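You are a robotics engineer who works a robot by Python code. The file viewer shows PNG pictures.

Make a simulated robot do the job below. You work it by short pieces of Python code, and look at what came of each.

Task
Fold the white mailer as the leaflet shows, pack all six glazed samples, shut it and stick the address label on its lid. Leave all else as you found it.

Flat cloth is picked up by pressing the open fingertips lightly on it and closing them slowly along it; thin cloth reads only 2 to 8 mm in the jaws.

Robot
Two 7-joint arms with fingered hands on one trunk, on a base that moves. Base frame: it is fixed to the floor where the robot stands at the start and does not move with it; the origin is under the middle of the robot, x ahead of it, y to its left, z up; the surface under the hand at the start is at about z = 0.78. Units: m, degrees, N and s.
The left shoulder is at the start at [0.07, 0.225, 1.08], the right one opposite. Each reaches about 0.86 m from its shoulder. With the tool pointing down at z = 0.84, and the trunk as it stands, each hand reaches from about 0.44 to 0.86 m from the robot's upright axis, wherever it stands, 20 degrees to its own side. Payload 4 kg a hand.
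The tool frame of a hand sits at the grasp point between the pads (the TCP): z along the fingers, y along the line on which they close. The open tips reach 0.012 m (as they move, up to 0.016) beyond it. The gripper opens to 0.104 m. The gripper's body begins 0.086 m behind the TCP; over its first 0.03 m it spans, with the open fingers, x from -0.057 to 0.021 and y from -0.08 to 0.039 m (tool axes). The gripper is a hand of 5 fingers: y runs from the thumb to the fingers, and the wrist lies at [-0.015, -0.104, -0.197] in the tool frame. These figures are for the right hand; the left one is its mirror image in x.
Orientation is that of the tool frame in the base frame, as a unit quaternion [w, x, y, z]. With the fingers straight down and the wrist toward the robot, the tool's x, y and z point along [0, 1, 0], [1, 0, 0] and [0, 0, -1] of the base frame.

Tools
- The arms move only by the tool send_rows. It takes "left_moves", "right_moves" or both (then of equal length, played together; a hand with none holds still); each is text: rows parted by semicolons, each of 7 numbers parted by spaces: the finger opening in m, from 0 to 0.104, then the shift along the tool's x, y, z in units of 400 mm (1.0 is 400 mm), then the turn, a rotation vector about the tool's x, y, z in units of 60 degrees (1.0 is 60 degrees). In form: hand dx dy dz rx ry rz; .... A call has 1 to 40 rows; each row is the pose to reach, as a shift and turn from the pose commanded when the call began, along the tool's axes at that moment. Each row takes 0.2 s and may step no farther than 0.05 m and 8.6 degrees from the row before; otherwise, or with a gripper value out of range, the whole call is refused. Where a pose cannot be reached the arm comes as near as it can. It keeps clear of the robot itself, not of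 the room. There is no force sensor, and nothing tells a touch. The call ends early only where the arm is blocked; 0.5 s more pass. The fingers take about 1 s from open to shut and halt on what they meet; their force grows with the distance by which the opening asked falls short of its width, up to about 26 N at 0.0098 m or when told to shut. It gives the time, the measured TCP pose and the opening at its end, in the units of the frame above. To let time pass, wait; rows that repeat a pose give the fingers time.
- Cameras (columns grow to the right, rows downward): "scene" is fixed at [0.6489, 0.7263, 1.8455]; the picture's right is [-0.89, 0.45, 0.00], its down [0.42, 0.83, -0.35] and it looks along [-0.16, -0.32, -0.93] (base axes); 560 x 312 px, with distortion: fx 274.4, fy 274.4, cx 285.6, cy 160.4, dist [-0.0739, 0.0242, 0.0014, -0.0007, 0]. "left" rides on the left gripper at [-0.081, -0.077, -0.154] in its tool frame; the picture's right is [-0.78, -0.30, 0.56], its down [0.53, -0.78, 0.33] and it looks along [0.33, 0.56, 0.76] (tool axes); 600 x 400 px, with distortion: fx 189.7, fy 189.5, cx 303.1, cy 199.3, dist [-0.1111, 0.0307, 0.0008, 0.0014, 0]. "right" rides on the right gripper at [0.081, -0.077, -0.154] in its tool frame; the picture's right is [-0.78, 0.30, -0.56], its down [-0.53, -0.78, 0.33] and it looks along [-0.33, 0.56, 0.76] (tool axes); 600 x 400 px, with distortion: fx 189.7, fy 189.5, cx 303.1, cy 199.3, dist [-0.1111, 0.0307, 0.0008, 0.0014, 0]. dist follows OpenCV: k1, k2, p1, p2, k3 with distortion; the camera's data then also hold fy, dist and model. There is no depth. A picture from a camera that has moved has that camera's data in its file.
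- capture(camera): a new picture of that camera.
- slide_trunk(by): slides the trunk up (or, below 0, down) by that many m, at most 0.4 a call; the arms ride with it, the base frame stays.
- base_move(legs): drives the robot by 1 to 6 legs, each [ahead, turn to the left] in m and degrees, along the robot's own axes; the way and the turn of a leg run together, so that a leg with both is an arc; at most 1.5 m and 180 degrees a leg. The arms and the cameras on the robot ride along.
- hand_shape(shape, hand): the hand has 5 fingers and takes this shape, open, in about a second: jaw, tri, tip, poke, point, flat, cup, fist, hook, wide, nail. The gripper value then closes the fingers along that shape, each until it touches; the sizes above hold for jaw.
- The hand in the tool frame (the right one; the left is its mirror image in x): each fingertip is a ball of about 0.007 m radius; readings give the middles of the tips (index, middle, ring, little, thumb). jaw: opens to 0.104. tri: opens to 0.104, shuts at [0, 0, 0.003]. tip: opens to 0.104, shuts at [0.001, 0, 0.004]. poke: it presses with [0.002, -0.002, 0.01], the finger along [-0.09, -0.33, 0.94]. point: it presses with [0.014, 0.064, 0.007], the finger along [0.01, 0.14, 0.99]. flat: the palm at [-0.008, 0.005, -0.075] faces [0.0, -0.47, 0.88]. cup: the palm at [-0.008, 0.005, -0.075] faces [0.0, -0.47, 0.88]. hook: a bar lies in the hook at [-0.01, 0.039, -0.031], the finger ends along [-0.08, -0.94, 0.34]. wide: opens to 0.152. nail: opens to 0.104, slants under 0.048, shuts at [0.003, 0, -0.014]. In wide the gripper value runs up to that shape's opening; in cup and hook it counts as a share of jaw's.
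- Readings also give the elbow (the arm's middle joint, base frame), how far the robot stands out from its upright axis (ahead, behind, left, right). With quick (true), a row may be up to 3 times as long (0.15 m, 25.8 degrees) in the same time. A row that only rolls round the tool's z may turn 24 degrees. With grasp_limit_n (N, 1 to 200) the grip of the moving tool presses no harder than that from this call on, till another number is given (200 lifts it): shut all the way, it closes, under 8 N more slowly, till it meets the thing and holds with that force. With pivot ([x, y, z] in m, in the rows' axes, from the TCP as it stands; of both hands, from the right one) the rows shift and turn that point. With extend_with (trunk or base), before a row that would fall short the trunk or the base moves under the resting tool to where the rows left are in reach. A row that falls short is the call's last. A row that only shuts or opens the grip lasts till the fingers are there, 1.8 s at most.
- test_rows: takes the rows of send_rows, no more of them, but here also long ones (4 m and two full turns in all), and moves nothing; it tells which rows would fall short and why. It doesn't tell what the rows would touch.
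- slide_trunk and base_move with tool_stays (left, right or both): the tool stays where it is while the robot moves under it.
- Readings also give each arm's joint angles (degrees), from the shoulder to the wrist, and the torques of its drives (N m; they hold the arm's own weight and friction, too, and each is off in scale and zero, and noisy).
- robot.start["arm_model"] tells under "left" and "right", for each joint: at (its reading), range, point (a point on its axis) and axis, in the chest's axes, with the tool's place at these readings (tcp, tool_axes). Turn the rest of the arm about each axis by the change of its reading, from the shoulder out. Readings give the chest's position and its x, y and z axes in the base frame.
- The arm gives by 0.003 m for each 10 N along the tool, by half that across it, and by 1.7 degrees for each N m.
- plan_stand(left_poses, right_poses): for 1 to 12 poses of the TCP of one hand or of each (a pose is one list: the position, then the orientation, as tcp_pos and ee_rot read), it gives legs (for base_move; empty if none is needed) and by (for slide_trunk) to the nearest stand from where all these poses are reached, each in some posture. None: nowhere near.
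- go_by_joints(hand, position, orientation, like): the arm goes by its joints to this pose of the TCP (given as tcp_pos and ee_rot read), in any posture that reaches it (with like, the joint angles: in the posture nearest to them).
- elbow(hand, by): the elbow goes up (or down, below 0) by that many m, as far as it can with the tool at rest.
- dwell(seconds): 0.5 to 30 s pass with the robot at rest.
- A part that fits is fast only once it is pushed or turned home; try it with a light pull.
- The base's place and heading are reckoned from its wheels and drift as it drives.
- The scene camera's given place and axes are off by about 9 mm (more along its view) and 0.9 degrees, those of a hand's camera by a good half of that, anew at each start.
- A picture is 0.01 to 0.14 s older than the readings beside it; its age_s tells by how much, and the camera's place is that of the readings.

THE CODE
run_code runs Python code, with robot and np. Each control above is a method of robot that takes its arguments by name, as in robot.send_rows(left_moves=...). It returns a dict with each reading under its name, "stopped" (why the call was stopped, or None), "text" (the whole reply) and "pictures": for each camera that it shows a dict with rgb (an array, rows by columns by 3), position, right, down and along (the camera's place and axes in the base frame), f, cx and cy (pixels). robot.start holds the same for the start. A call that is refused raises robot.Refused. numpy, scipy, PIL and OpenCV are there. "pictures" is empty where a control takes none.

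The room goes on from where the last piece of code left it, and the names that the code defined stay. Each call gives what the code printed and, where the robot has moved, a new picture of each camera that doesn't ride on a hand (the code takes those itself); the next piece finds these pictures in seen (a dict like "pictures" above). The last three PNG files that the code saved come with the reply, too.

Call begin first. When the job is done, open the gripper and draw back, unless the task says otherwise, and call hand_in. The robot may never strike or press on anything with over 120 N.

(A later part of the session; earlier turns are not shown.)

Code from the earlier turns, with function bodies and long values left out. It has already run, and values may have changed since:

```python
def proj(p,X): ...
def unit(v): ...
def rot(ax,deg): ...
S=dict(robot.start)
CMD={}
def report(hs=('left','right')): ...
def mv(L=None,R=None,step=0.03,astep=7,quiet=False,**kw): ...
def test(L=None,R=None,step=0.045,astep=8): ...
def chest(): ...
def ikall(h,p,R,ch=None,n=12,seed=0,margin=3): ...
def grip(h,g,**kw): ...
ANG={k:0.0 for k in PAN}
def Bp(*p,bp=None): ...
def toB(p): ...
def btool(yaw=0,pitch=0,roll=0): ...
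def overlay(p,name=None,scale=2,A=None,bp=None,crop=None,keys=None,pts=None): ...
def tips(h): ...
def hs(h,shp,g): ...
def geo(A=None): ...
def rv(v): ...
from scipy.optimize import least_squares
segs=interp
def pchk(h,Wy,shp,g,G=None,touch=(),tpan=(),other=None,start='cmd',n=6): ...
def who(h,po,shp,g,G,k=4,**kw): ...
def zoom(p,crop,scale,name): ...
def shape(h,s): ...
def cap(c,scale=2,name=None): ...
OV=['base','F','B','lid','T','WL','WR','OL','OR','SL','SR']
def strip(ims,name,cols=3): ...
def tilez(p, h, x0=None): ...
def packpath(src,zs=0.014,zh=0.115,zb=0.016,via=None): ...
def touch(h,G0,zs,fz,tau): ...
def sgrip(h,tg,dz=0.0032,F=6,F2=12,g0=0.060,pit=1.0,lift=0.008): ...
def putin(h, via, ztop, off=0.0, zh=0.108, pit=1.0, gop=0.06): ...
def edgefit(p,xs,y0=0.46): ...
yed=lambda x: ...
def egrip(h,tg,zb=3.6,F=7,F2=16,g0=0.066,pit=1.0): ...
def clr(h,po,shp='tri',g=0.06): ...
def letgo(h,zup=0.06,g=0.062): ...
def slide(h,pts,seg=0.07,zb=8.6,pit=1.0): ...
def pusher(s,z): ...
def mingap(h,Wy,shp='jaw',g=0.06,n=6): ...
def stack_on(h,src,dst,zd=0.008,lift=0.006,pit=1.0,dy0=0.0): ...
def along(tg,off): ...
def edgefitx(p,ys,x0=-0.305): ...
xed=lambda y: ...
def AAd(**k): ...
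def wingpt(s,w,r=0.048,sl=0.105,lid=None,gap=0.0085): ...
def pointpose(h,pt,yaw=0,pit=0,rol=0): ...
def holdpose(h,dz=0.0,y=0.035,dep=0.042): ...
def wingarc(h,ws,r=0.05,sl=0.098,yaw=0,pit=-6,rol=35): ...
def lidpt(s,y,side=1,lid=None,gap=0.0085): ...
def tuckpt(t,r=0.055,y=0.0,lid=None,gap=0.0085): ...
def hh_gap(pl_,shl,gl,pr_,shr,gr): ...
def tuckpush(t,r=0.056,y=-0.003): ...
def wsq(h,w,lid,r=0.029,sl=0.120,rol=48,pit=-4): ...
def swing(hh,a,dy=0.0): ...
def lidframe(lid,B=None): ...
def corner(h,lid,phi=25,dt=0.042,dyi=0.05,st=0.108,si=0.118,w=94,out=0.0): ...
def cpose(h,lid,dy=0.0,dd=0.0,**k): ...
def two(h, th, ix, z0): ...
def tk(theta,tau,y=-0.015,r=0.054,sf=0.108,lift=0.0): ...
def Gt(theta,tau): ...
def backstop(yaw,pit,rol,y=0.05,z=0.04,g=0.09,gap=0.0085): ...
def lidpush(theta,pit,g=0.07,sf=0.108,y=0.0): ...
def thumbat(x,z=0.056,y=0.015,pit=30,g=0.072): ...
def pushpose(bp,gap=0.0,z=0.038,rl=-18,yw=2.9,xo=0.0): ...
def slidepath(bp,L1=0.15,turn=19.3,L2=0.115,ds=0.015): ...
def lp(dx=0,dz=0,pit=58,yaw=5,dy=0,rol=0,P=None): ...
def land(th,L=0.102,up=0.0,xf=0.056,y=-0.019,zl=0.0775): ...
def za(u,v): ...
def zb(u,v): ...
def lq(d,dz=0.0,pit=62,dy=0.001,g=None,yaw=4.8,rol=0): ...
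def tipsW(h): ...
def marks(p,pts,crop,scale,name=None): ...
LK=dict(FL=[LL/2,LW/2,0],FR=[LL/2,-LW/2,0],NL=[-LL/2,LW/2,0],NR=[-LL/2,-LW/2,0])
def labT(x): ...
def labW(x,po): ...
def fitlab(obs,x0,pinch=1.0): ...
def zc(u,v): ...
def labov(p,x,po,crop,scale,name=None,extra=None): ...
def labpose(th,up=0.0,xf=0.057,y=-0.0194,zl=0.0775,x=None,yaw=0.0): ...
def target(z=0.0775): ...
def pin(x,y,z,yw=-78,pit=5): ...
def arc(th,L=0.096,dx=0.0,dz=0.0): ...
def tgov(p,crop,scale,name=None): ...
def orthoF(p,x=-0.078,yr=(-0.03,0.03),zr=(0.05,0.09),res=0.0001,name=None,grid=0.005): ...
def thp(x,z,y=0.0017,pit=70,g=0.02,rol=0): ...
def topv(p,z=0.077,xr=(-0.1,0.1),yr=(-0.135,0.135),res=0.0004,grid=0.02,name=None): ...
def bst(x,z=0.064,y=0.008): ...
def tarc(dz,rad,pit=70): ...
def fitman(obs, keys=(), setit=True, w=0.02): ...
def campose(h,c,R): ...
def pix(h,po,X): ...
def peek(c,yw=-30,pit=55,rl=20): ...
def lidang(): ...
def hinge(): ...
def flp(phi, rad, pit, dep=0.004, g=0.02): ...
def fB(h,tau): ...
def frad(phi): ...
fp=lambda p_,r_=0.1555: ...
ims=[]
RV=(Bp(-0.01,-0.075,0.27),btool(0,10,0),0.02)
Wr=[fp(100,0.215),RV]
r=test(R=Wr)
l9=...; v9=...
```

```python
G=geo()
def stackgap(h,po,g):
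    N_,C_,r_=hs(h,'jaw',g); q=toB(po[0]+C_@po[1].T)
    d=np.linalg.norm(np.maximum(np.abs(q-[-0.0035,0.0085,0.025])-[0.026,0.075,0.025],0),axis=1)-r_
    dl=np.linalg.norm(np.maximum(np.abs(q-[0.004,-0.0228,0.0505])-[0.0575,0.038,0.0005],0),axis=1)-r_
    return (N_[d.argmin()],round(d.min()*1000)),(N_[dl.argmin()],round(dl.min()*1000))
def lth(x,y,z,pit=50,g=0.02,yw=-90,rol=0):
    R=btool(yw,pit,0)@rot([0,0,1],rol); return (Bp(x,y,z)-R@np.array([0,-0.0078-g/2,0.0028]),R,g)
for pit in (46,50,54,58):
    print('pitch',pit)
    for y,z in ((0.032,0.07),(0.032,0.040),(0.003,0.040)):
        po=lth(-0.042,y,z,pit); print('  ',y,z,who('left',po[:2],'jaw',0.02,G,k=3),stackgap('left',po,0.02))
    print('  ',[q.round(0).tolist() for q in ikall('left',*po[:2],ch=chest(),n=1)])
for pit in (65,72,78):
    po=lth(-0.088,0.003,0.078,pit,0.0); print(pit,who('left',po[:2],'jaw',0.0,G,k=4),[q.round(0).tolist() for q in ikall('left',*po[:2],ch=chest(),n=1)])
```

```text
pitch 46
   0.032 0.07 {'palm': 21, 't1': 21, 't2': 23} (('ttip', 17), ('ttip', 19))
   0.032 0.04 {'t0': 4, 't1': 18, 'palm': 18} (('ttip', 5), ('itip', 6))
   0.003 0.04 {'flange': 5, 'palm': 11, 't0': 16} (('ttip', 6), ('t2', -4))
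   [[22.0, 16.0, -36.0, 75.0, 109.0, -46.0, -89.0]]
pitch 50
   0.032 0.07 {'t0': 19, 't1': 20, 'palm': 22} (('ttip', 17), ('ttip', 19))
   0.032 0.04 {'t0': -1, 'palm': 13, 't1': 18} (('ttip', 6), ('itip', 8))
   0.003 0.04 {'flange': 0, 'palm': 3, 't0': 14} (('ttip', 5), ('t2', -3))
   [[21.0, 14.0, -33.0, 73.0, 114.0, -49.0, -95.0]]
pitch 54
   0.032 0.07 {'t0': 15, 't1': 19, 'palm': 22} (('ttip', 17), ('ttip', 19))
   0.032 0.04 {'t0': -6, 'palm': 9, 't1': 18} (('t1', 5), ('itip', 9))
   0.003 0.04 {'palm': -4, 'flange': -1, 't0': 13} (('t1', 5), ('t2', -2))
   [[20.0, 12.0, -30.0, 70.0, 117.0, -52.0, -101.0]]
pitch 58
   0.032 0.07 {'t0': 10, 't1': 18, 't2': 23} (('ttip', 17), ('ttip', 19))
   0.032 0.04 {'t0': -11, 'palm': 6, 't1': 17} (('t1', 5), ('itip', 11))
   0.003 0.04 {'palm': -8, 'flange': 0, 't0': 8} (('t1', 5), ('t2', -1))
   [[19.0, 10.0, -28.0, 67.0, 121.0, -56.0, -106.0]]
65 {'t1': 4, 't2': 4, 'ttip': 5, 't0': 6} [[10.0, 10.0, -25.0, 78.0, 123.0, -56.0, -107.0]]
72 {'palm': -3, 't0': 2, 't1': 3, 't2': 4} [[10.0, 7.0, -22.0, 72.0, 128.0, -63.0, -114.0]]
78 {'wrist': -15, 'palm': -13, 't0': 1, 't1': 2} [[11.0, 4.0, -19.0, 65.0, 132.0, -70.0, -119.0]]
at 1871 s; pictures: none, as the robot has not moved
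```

```python
shape('left','jaw'); CMD['left'][2]=0.104; grip('left',0.026)
gL=0.026
Wl=[(Bp(-0.04,0.16,0.17),btool(-85,30,0),gL),lth(-0.042,0.045,0.105,42,gL),lth(-0.042,0.034,0.052,42,gL)]
rest=[lth(-0.042,0.004,0.036,42,gL),lth(-0.042,0.003,0.052,49,gL)]
RV=(Bp(-0.045,-0.125,0.18),btool(0,8,0),0.02)
pchk('left',Wl+rest,'jaw',gL); pchk('right',[RV],'jaw',0.02)
for s in segs((Wl+rest)[1:],3,Wl[0][:2]): print([stackgap('left',p,gL) for p in s][1:])
print(min(hh_gap(p,'jaw',gL,RV,'jaw',0.02)[2] for s in segs(Wl+rest,3,CMD['left'][:2]) for p in s))
r=test(L=Wl+rest,R=[RV])
```

```text
left jaw 0.0955 [[-0.006, 0.0573, 0.0029], [0.011, 0.0549, 0.0046], [0.0278, 0.0497, 0.0022], [0.0428, 0.0501, -0.0158], [-0.0022, -0.0524, 0.0036]]
gaps ['l2 29', 'ltip 19', 't0 16', 'flange 8', 'flange 9']
gaps ['i2 20']
[(('ttip', 67), ('ttip', 96)), (('ttip', 50), ('ttip', 55))]
[(('ttip', 17), ('ttip', 22)), (('ttip', 6), ('ttip', 11))]
[(('ttip', 5), ('t2', -1)), (('mtip', 5), ('t2', 0))]
[(('ttip', 5), ('t2', -7)), (('ttip', 6), ('ttip', -5))]
106
11 rows: every row is in reach
left fingertips at the last pose, as now bent (base frame): [[0.256, 0.462, 0.861], [0.271, 0.471, 0.861], [0.283, 0.481, 0.864], [0.293, 0.496, 0.874], [0.247, 0.489, 0.831]]
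right fingertips at the last pose, as now bent (base frame): [[0.324, 0.392, 0.959], [0.333, 0.378, 0.959], [0.341, 0.363, 0.962], [0.35, 0.352, 0.975], [0.297, 0.369, 0.955]]
at 1875 s; pictures: scene
```

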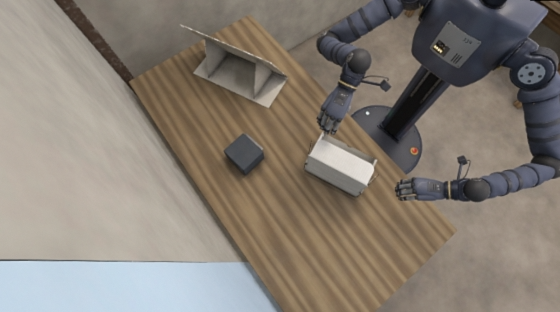

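```python
mv(R=[RV],step=0.02); mv(L=Wl[:2],step=0.02,astep=5); mv(L=Wl[2:],step=0.008)
tauL=np.array(S['left_joint torques']); print(tips('left').round(1))
v9=cap('right',2,'r.png'); l9=cap('left',2,'l.png')
topv(v9,0.0505,xr=(-0.085,0.085),yr=(-0.125,0.125),res=0.00022,grid=0.01,name='b.png')
```

```text
right p [0.3097 0.3783 0.9597] err mm [-2.8  0.3 -0.3] deg 0.3 gap 0.0198 q [32.4, 38.0, -34.7, 118.0, 30.5, -77.4, 31.4] elb [0.0787, 0.0438, 1.0121]
left p [0.2335 0.5117 0.9016] err mm [ 0.4 -1.1  0.6] deg 0.3 gap 0.0274 q [22.8, 24.2, -34.9, 91.9, 99.0, -46.2, -68.2] elb [-0.1647, 0.7735, 0.9559]
left p [0.2367 0.5039 0.8474] err mm [-2.2  0.5 -0.6] deg 0.4 gap 0.0274 q [20.5, 19.5, -34.1, 82.9, 101.6, -47.4, -79.4] elb [-0.1616, 0.7497, 0.9414]
[[-49.6   4.2  77.5]
 [-32.9   3.8  78.3]
 [-16.2   6.   81.1]
 [ -0.7  12.6  92.1]
 [-43.7  35.7  51.1]]
at 1881 s; pictures: scene, r.png, l.png, b.png
```

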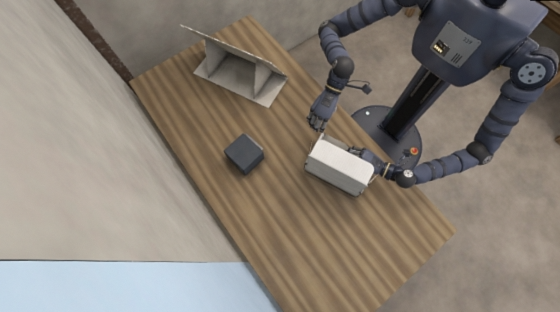

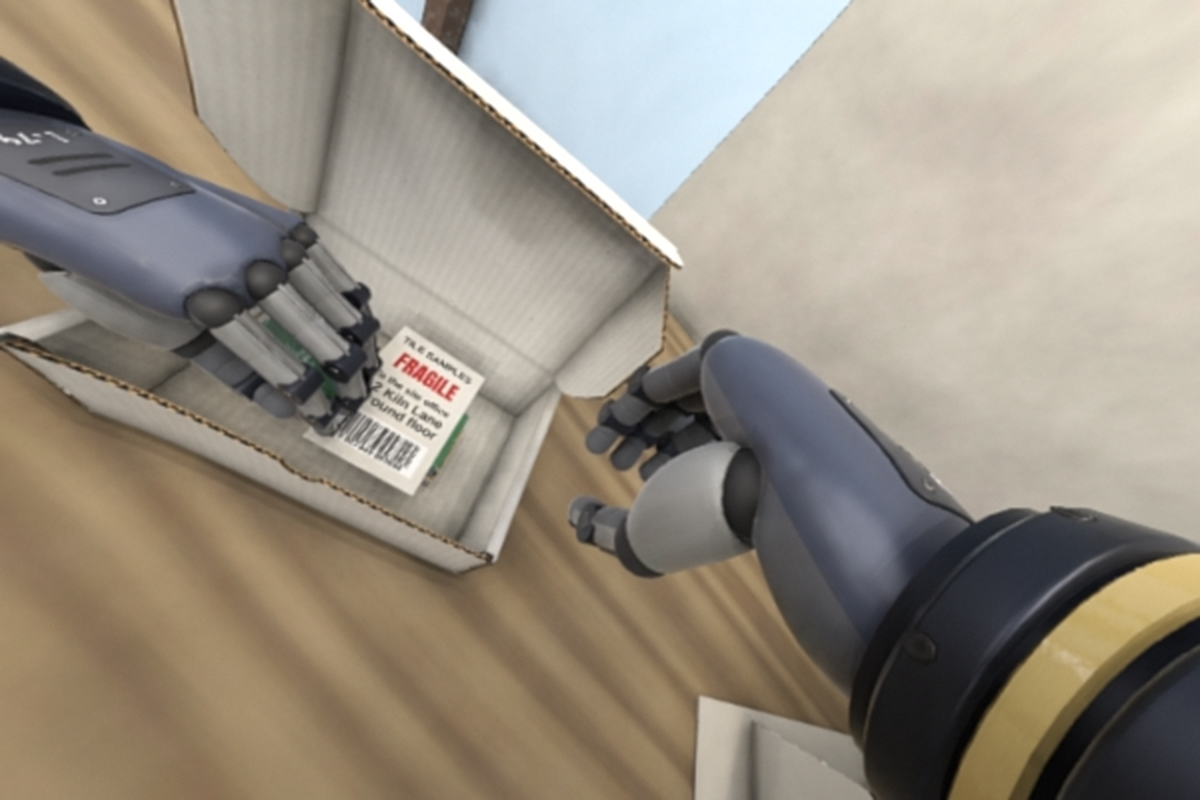

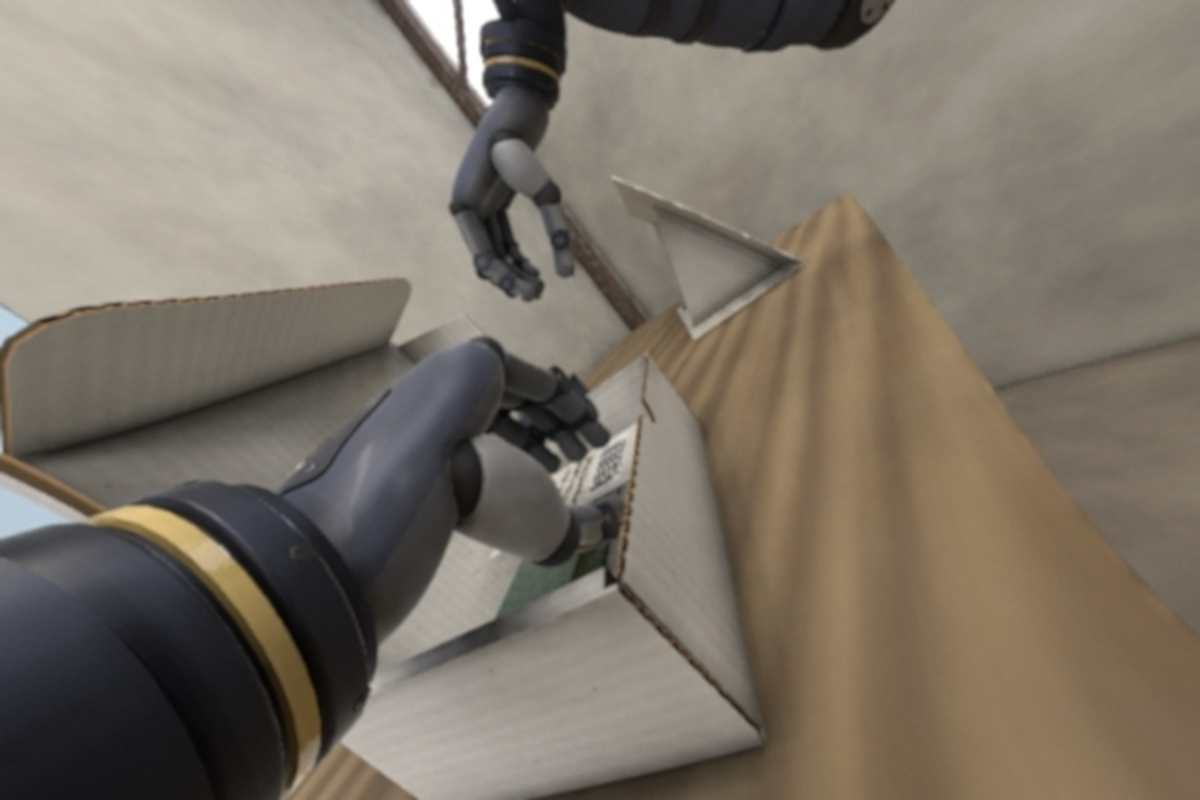

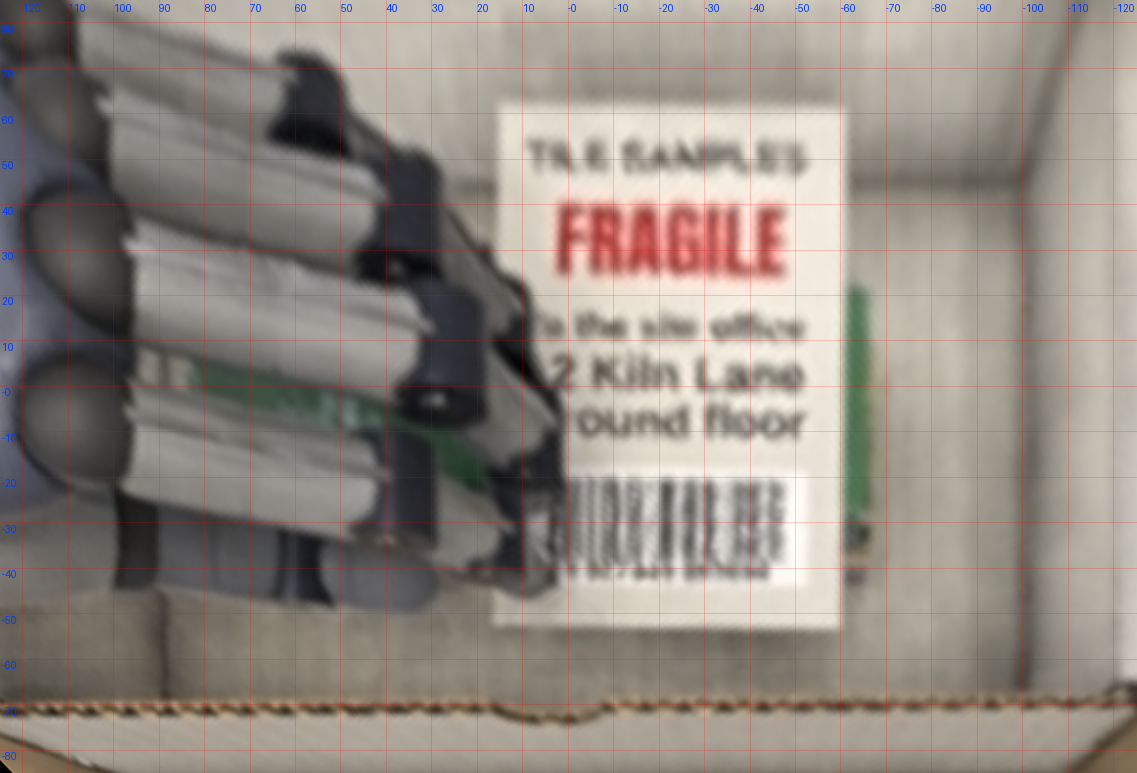

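```python
W1=[lth(-0.0415,0.026,0.042,42,gL),lth(-0.0415,0.015,0.037,42,gL),lth(-0.0415,0.004,0.036,42,gL)]
pchk('left',W1,'jaw',gL)
mv(L=W1,step=0.004); print(tips('left').round(1),fB('left',tauL).round(1))
v9=cap('right',2,'r.png'); a=topv(v9,0.0505,xr=(-0.085,0.085),yr=(-0.085,0.085),res=0.0003,grid=0.01)
mv(L=[lth(-0.0415,0.003,0.052,48,gL)],step=0.003,astep=1.2); print(tips('left').round(1),fB('left',tauL).round(1))
v9=cap('right',2,'r.png'); l9=cap('left',2,'l.png')
strip([a,topv(v9,0.0505,xr=(-0.085,0.085),yr=(-0.085,0.085),res=0.0003,grid=0.01)],'b.png')
```

```text
gaps ['t0 17', 'flange 14', 'flange 8']
left p [0.2543 0.4779 0.8311] err mm [-0.7 -0.2 -0.9] deg 0.4 gap 0.0274 q [22.5, 15.2, -36.2, 77.0, 101.6, -45.8, -82.4] elb [-0.1431, 0.7292, 0.9388]
[[-48.3 -27.2  61.2]
 [-31.6 -27.6  62. ]
 [-14.9 -25.4  64.8]
 [  0.7 -18.7  75.8]
 [-42.3   4.3  34.8]] [-0.   2.9  0.9]
left p [0.2534 0.4806 0.8501] err mm [-1.2  1.8  0.8] deg 0.4 gap 0.0274 q [20.5, 13.9, -32.2, 77.0, 106.9, -48.4, -88.1] elb [-0.1515, 0.722, 0.9326]
[[-47.6 -23.3  82. ]
 [-30.9 -23.6  82.9]
 [-14.2 -21.1  85.4]
 [  1.3 -13.3  95.7]
 [-41.7   5.3  52.4]] [0.6 2.6 0.3]
at 1886 s; pictures: scene, r.png, l.png, b.png
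```

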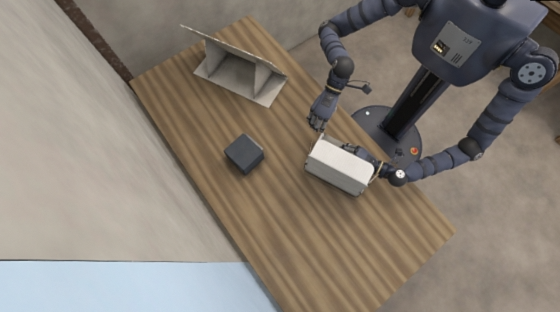

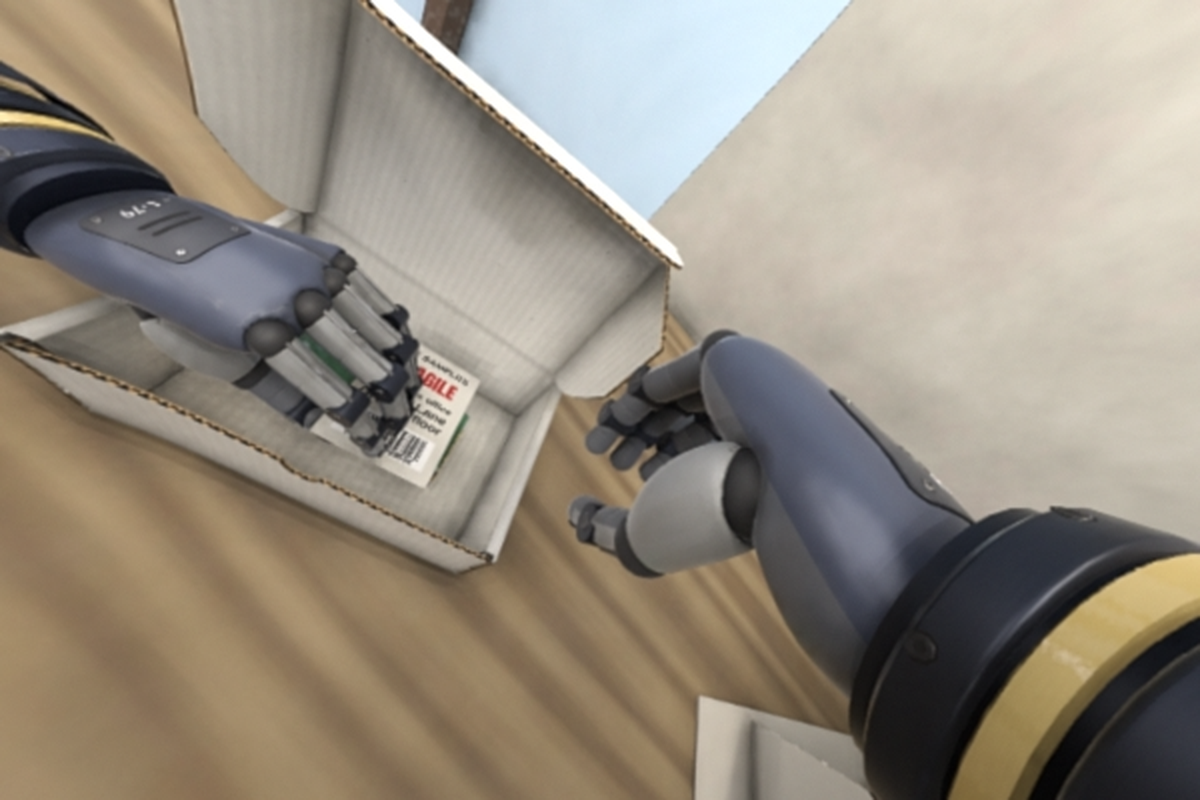

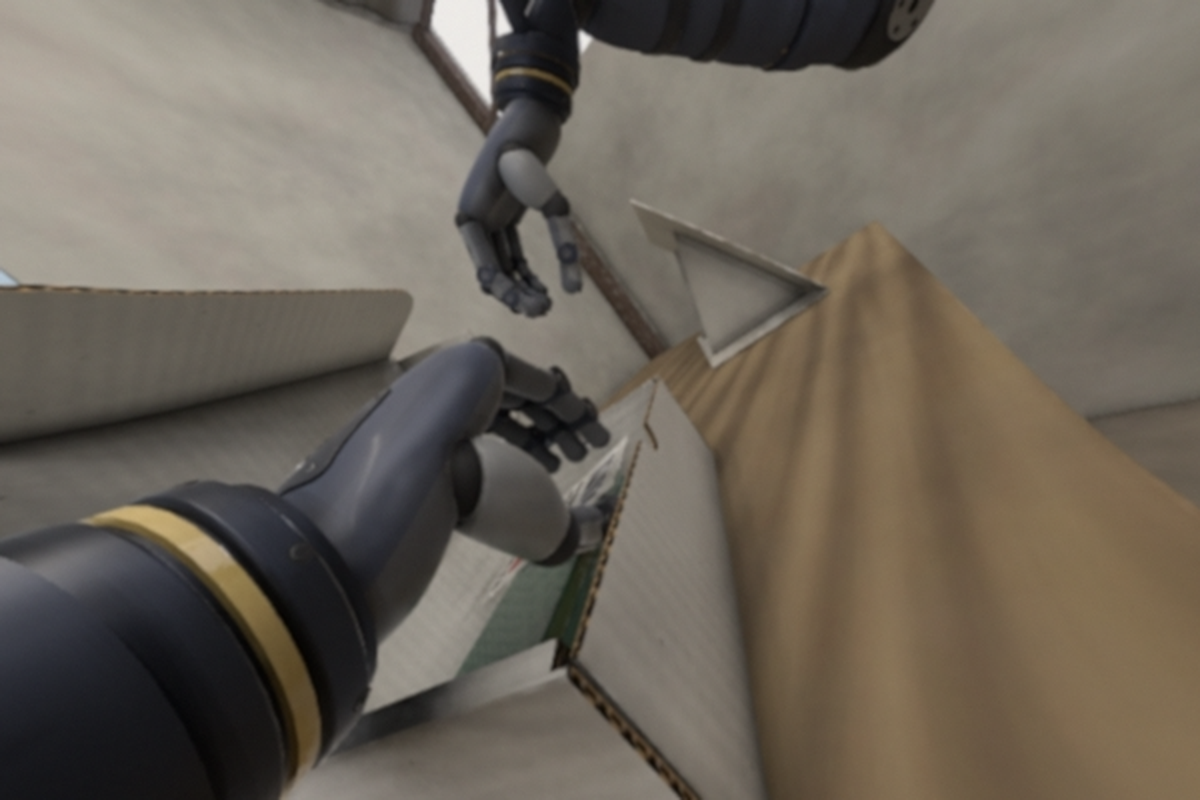

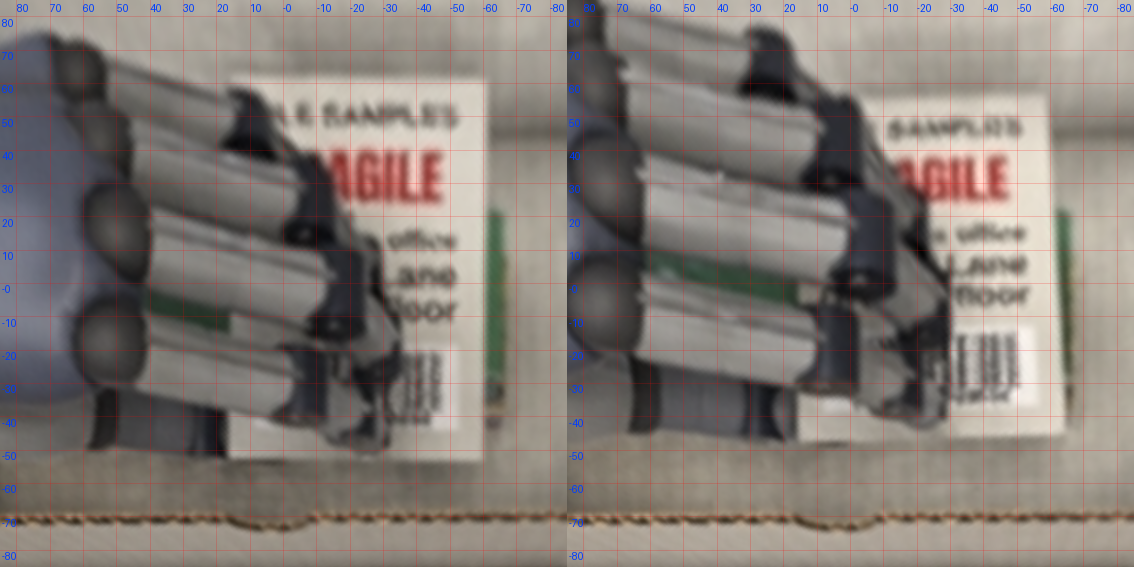

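```python
W2=[lth(-0.0405,0.001,0.058,52,gL),lth(-0.0405,0.001,0.058,52,0.017),lth(-0.0405,0.001,0.058,52,0.010),lth(-0.0405,0.001,0.058,52,0.004),lth(-0.0405,0.001,0.060,52,0.0)]
print([who('left',w[:2],'jaw',w[2],G,k=2) for w in W2])
mv(L=W2[:1],step=0.003,astep=1.2,quiet=True,grasp_limit_n=9); ims=[]
for w in W2[1:]:
    mv(L=[w],step=0.002,quiet=True); print(w[2],S['left_finger_gap'],tips('left')[[0,1,2,4]].round(1).tolist(),fB('left',tauL).round(1))
    v9=cap('right',2,'r.png'); ims.append(zoom(v9,(120,140,270,270),3.5,None))
strip(ims,'a.png'); l9=cap('left',2,'l.png')
```

```text
[{'flange': 10, 't1': 19}, {'flange': 9, 'palm': 16}, {'flange': 9, 'palm': 13}, {'flange': 8, 'palm': 11}, {'flange': 10, 'palm': 12}]
0.017 0.0194 [[-45.6, -16.5, 77.9], [-29.5, -17.7, 80.0], [-12.8, -15.8, 83.1], [-40.5, 0.0, 61.6]] [ 1.5  1.7 -0. ]
0.01 0.011 [[-47.8, -13.6, 77.4], [-29.9, -14.4, 78.3], [-14.8, -12.1, 80.5], [-41.3, 2.0, 61.2]] [ 1.4 -0.2 -0.4]
0.004 0.0069 [[-47.6, -9.4, 70.0], [-30.4, -10.5, 72.3], [-14.9, -8.7, 75.0], [-43.0, -0.0, 62.0]] [1.1 1.9 0.1]
0.0 0.0058 [[-47.9, -4.9, 69.1], [-30.9, -10.9, 74.0], [-13.3, -5.0, 72.2], [-43.7, 0.2, 63.4]] [1.9 0.9 0.9]
at 1894 s; pictures: scene, r.png, a.png, l.png
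```

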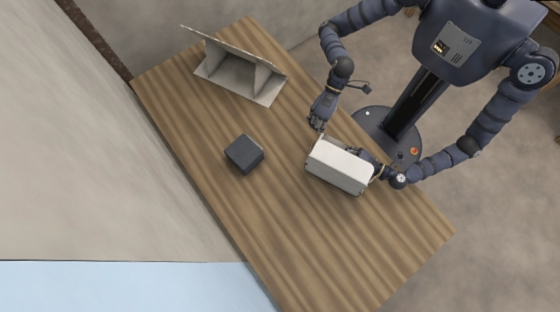

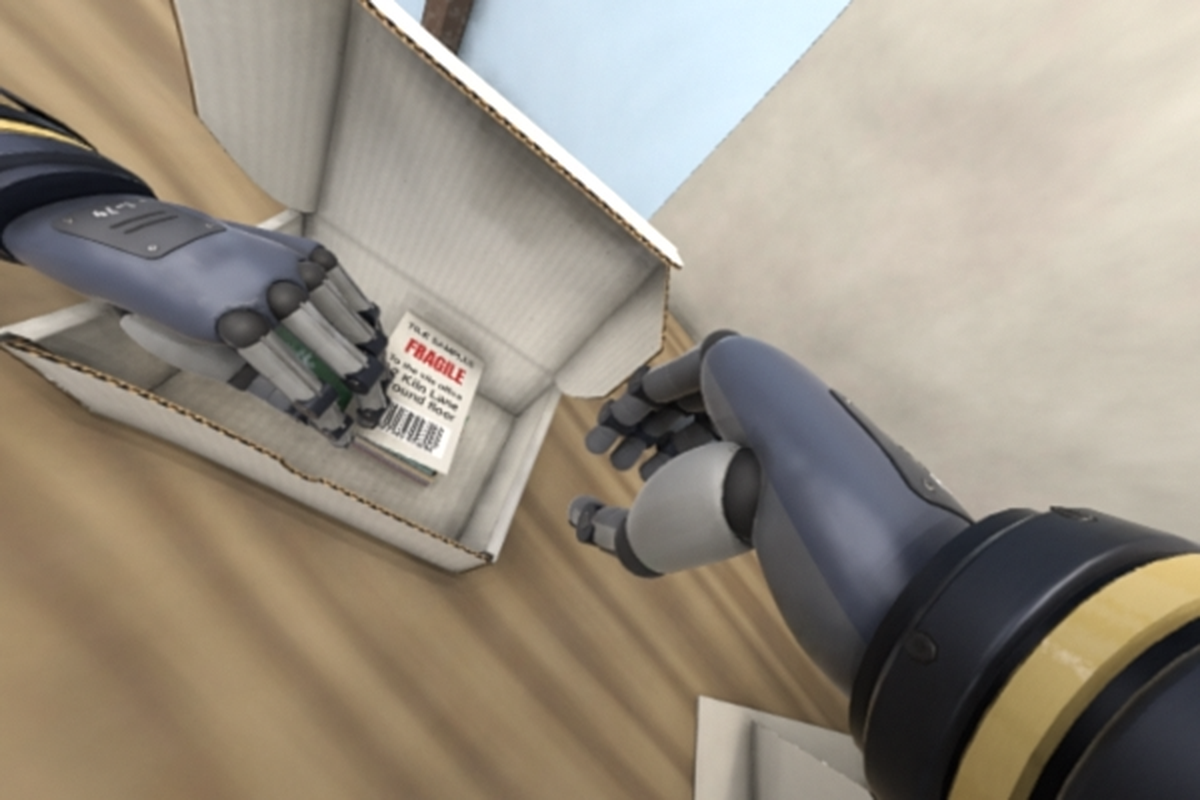

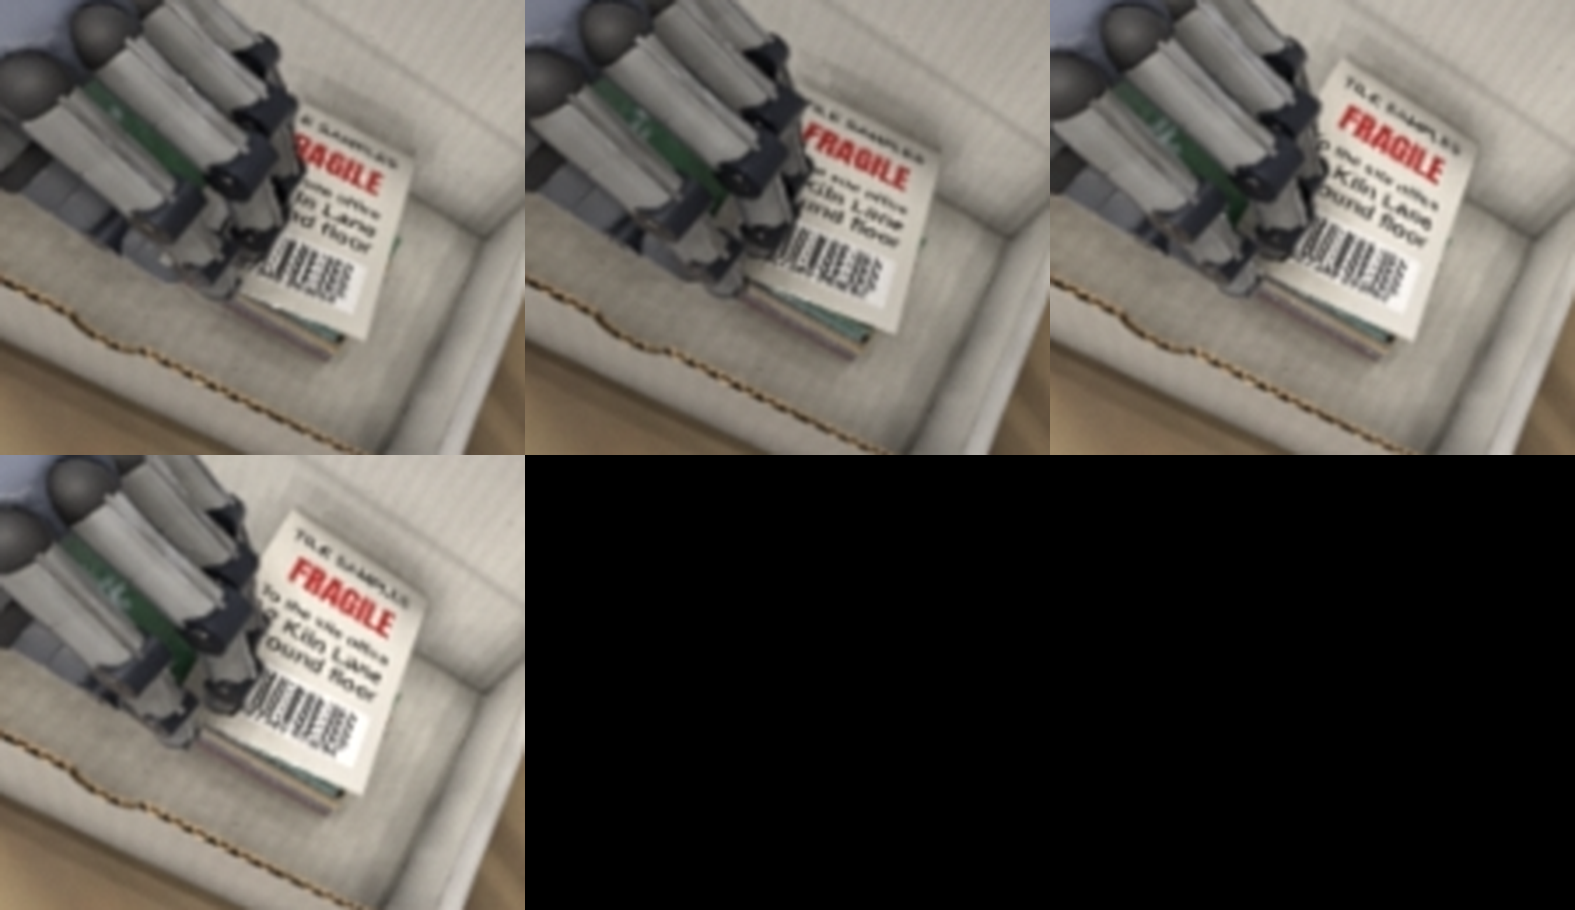

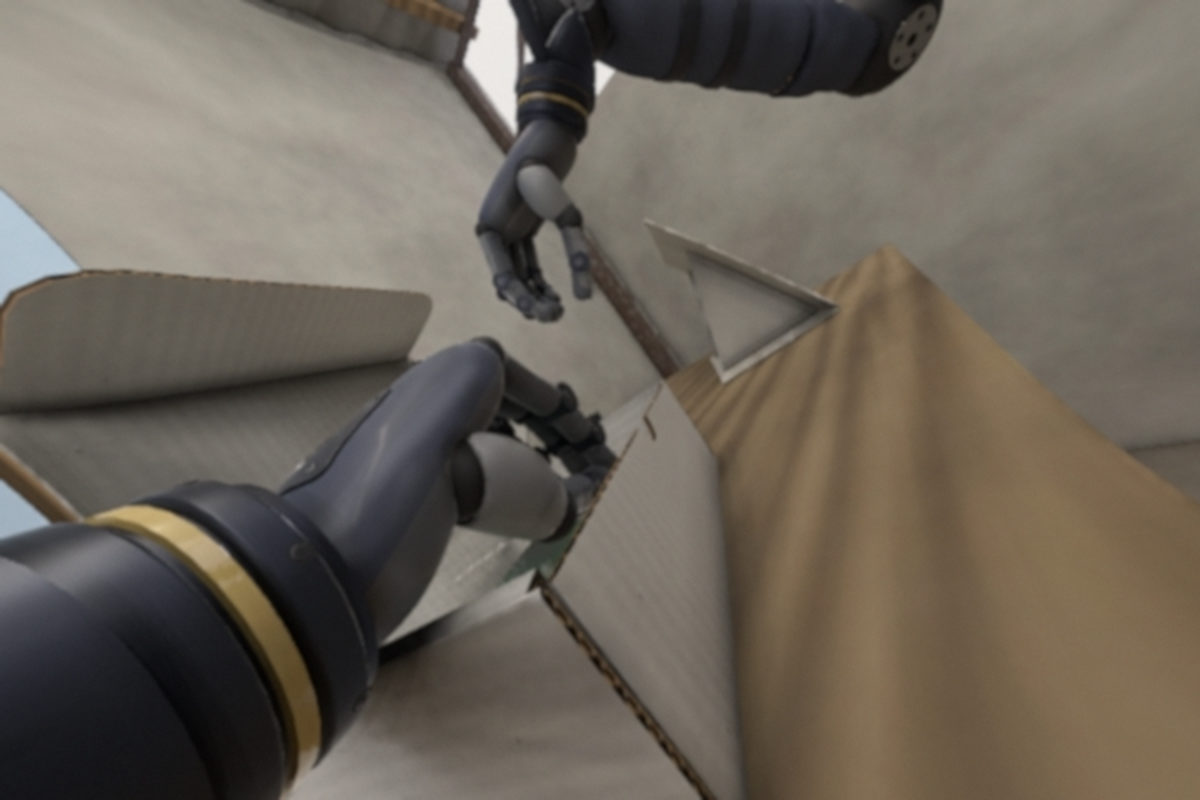

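```python
topv(v9,0.0505,xr=(-0.085,0.095),yr=(-0.125,0.125),res=0.00022,grid=0.01,name='b.png')
zoom(v9,(150,145,260,250),9,'a.png'); zoom(l9,(190,190,330,330),7,'l.png')
print(np.round(np.array(S['left_fingertips'])*1000,1).tolist())
```

```text
[[-6.1, 3.8, 1.8], [10.9, 11.3, 3.4], [28.5, 6.2, -0.2], [41.8, 6.2, -12.4], [-1.9, -3.9, 1.2]]
at 1894 s; pictures: b.png, a.png, l.png
```

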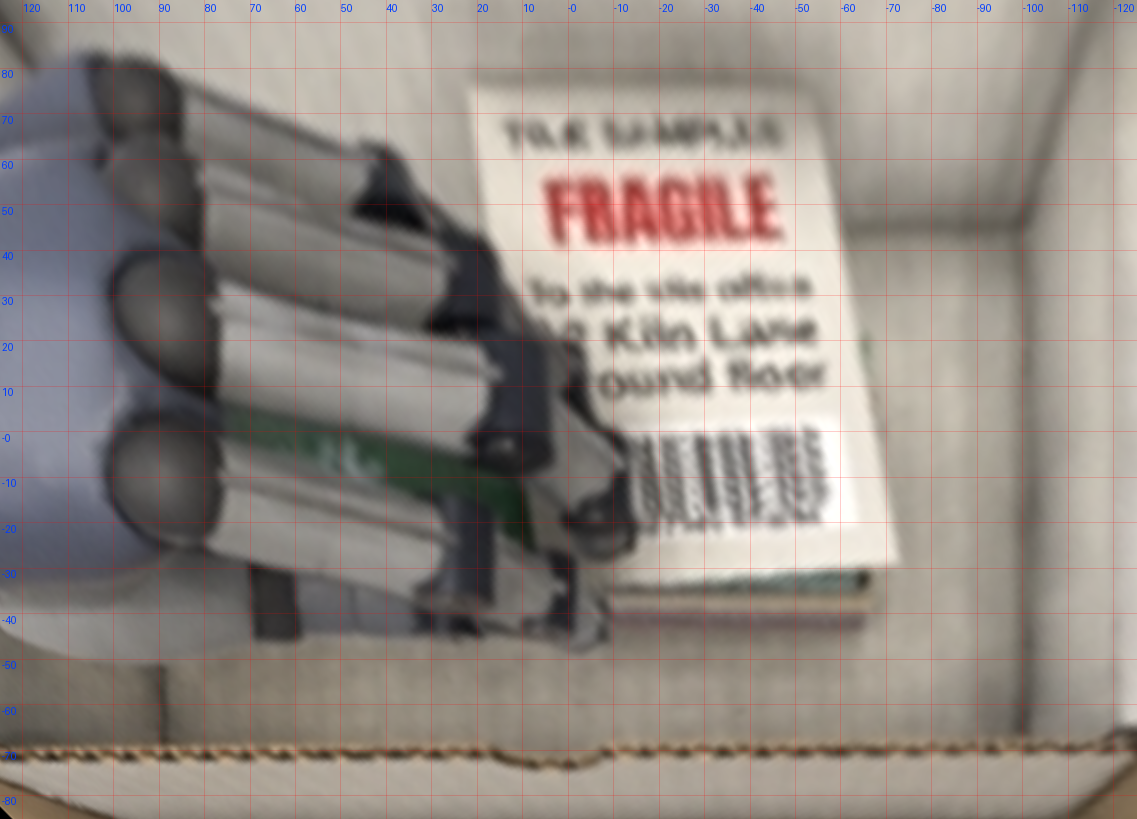

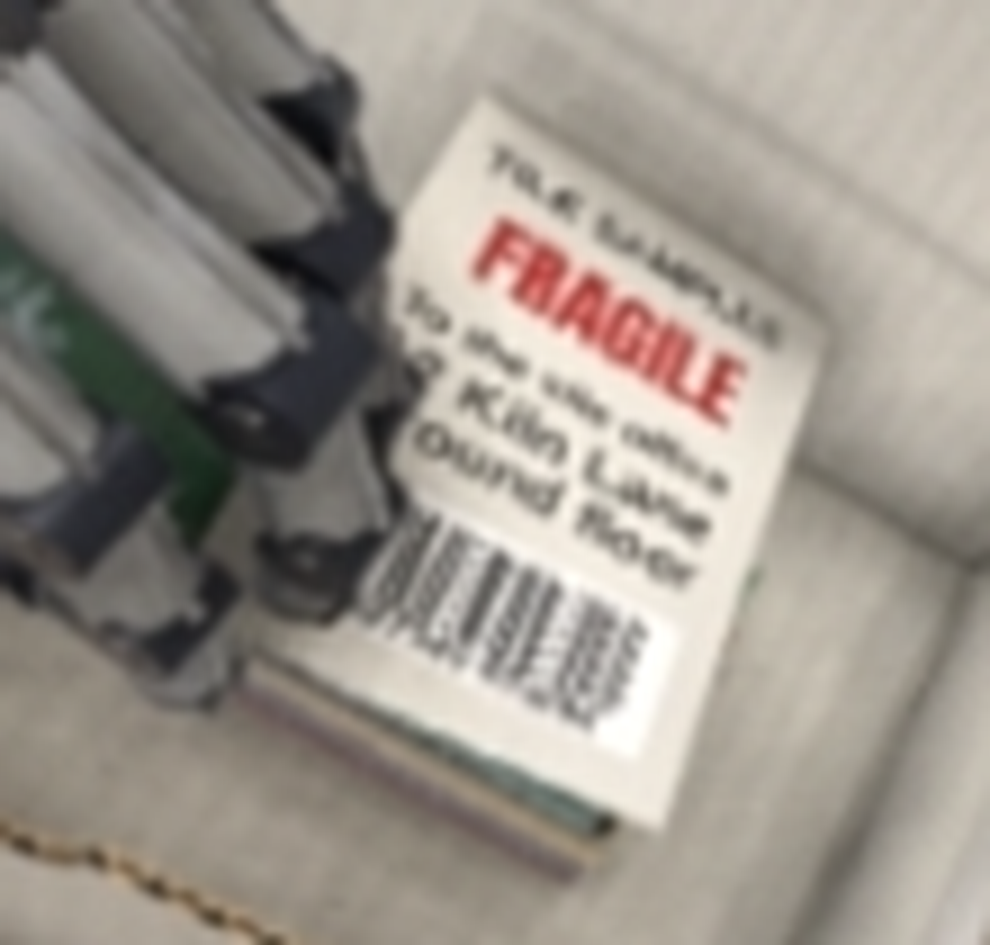

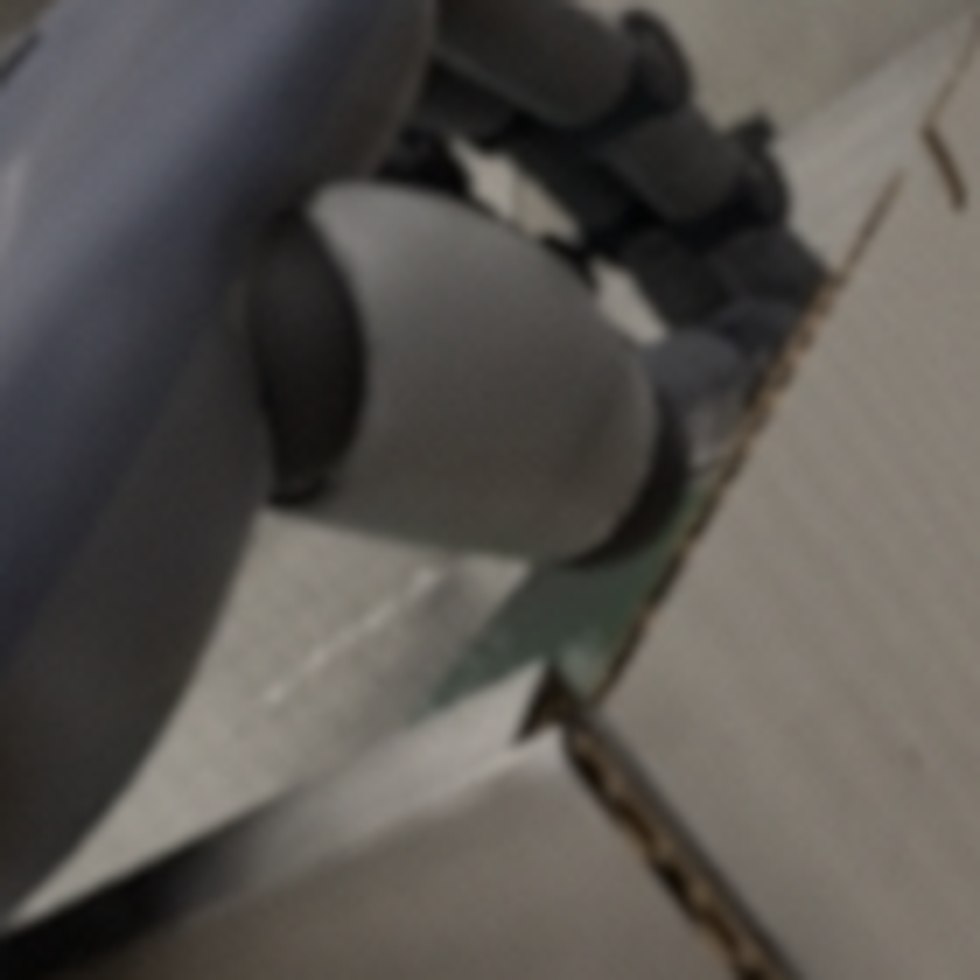

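```python
def labB(x):
    R=rot([0,0,1],x[5])@rot([0,1,0],x[4])@rot([1,0,0],x[3]); return np.array(x[:3])/1000,R
def labcorn(x): c,R=labB(x); return {k:c+R@np.array(v) for k,v in LK.items()}
def fitB(obs,x0,w=0.01):
    x0=np.array(x0,float)
    def res(x):
        K=labcorn(x); r=list((x-x0)*w)
        for p,cs,es in obs:
            for k,q in cs.items(): r+=list(proj(p,[Bp(K[k])])[0]-q)
            for a,b,q in es:
                pts=proj(p,Bp(K[a]+np.linspace(0,1,60)[:,None]*(K[b]-K[a]))); i=min(np.linalg.norm(pts-q,axis=1).argmin(),58); d=unit(pts[i+1]-pts[i]); r.append(d[0]*(q[1]-pts[i,1])-d[1]*(q[0]-pts[i,0]))
        return np.array(r)
    s=least_squares(res,x0); print('centre, roll, pitch, yaw',s.x.round(1),'res',s.fun[6:].round(1)); print({k:(v*1000).round(1).tolist() for k,v in labcorn(s.x).items()}); return s.x
def zz(o,s): return lambda u,v: np.array([o[0]+u/s-0.5,o[1]+v/s-0.5])
z1=zz((150,145),9); z2=zz((190,190),7)
XB=fitB([(v9,dict(FL=z1(480,95),FR=z1(830,325),NR=z1(662,832)),[('NL','NR',z1(330,668)),('FL','NL',z1(215,535))]),(l9,dict(FL=z2(262,703)),[('FL','NL',z2(435,572))])],[20,-25,55,0,5,3])
c_,R_=labB(XB); print('tips in label frame',((tips('left')/1000-c_)@R_*1000).round(1))
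```

```text
centre, roll, pitch, yaw [ 17.2 -27.1  60.    9.2   7.8   9.3] res [ 0.4  0.9  1.   0.8  0.9  0.8 -1.6 -0.4 -1.6  2.2  1.5]
{'FL': [68.2, 19.3, 58.2], 'FR': [78.7, -55.0, 46.2], 'NL': [-44.3, 0.9, 73.8], 'NR': [-33.8, -73.4, 61.8]}
tips in label frame [[-61.4  32.   -4.4]
 [-46.4  24.7   3.9]
 [-27.9  27.7   4.1]
 [-14.4  36.5  12.3]
 [-55.6  35.6 -10. ]]
at 1894 s; pictures: none, as the robot has not moved
```

```python
XB1=fitB([(v9,dict(FL=z1(480,95),FR=z1(830,325),NR=z1(662,832)),[('NL','NR',z1(330,668)),('FL','NL',z1(215,535))])],[20,-25,55,0,5,3])
vA=v9
RV2=(Bp(-0.075,-0.17,0.135),btool(25,25,0),0.02)
pchk('right',[RV2],'jaw',0.02); print(clr('right',RV2),hh_gap(CMD['left'],'jaw',0.0,RV2,'jaw',0.02)); r=test(R=[RV2])
if 'every row' in r['text']:
    mv(R=[RV2],step=0.02,astep=5); vB=cap('right',2,'r.png'); print(toB(np.array(vB['position'])))
    u,v=proj(vB,[Bp(0.015,-0.025,0.058)])[0]; cr=(int(u)-65,int(v)-55,int(u)+65,int(v)+55); print(cr); zoom(vB,cr,8,'a.png')
```

```text
centre, roll, pitch, yaw [ 20.4 -25.8  56.1  11.4   7.1   9.8] res [ 0.3 -0.1 -0.2  0.2  0.2 -0.3 -0.4 -0.1]
{'FL': [71.1, 20.8, 56.4], 'FR': [82.1, -52.9, 41.6], 'NL': [-41.3, 1.3, 70.6], 'NR': [-30.4, -72.4, 55.8]}
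gaps ['i1 42']
(447, 160, 115) ('i2', 'itip', 145)
4 rows: every row is in reach
right fingertips at the last pose, as now bent (base frame): [[0.315, 0.342, 0.918], [0.329, 0.332, 0.918], [0.342, 0.322, 0.922], [0.353, 0.312, 0.934], [0.302, 0.312, 0.904]]
right p [0.3097 0.3254 0.9139] err mm [-0.9  1.5 -1.1] deg 0.4 gap 0.0198 q [17.6, 60.0, -34.4, 110.9, 68.2, -26.3, -11.3] elb [0.0167, -0.0629, 1.0662]
[-0.2241 -0.1501  0.2419]
(165, 116, 295, 226)
at 1895 s; pictures: scene, r.png, a.png
```

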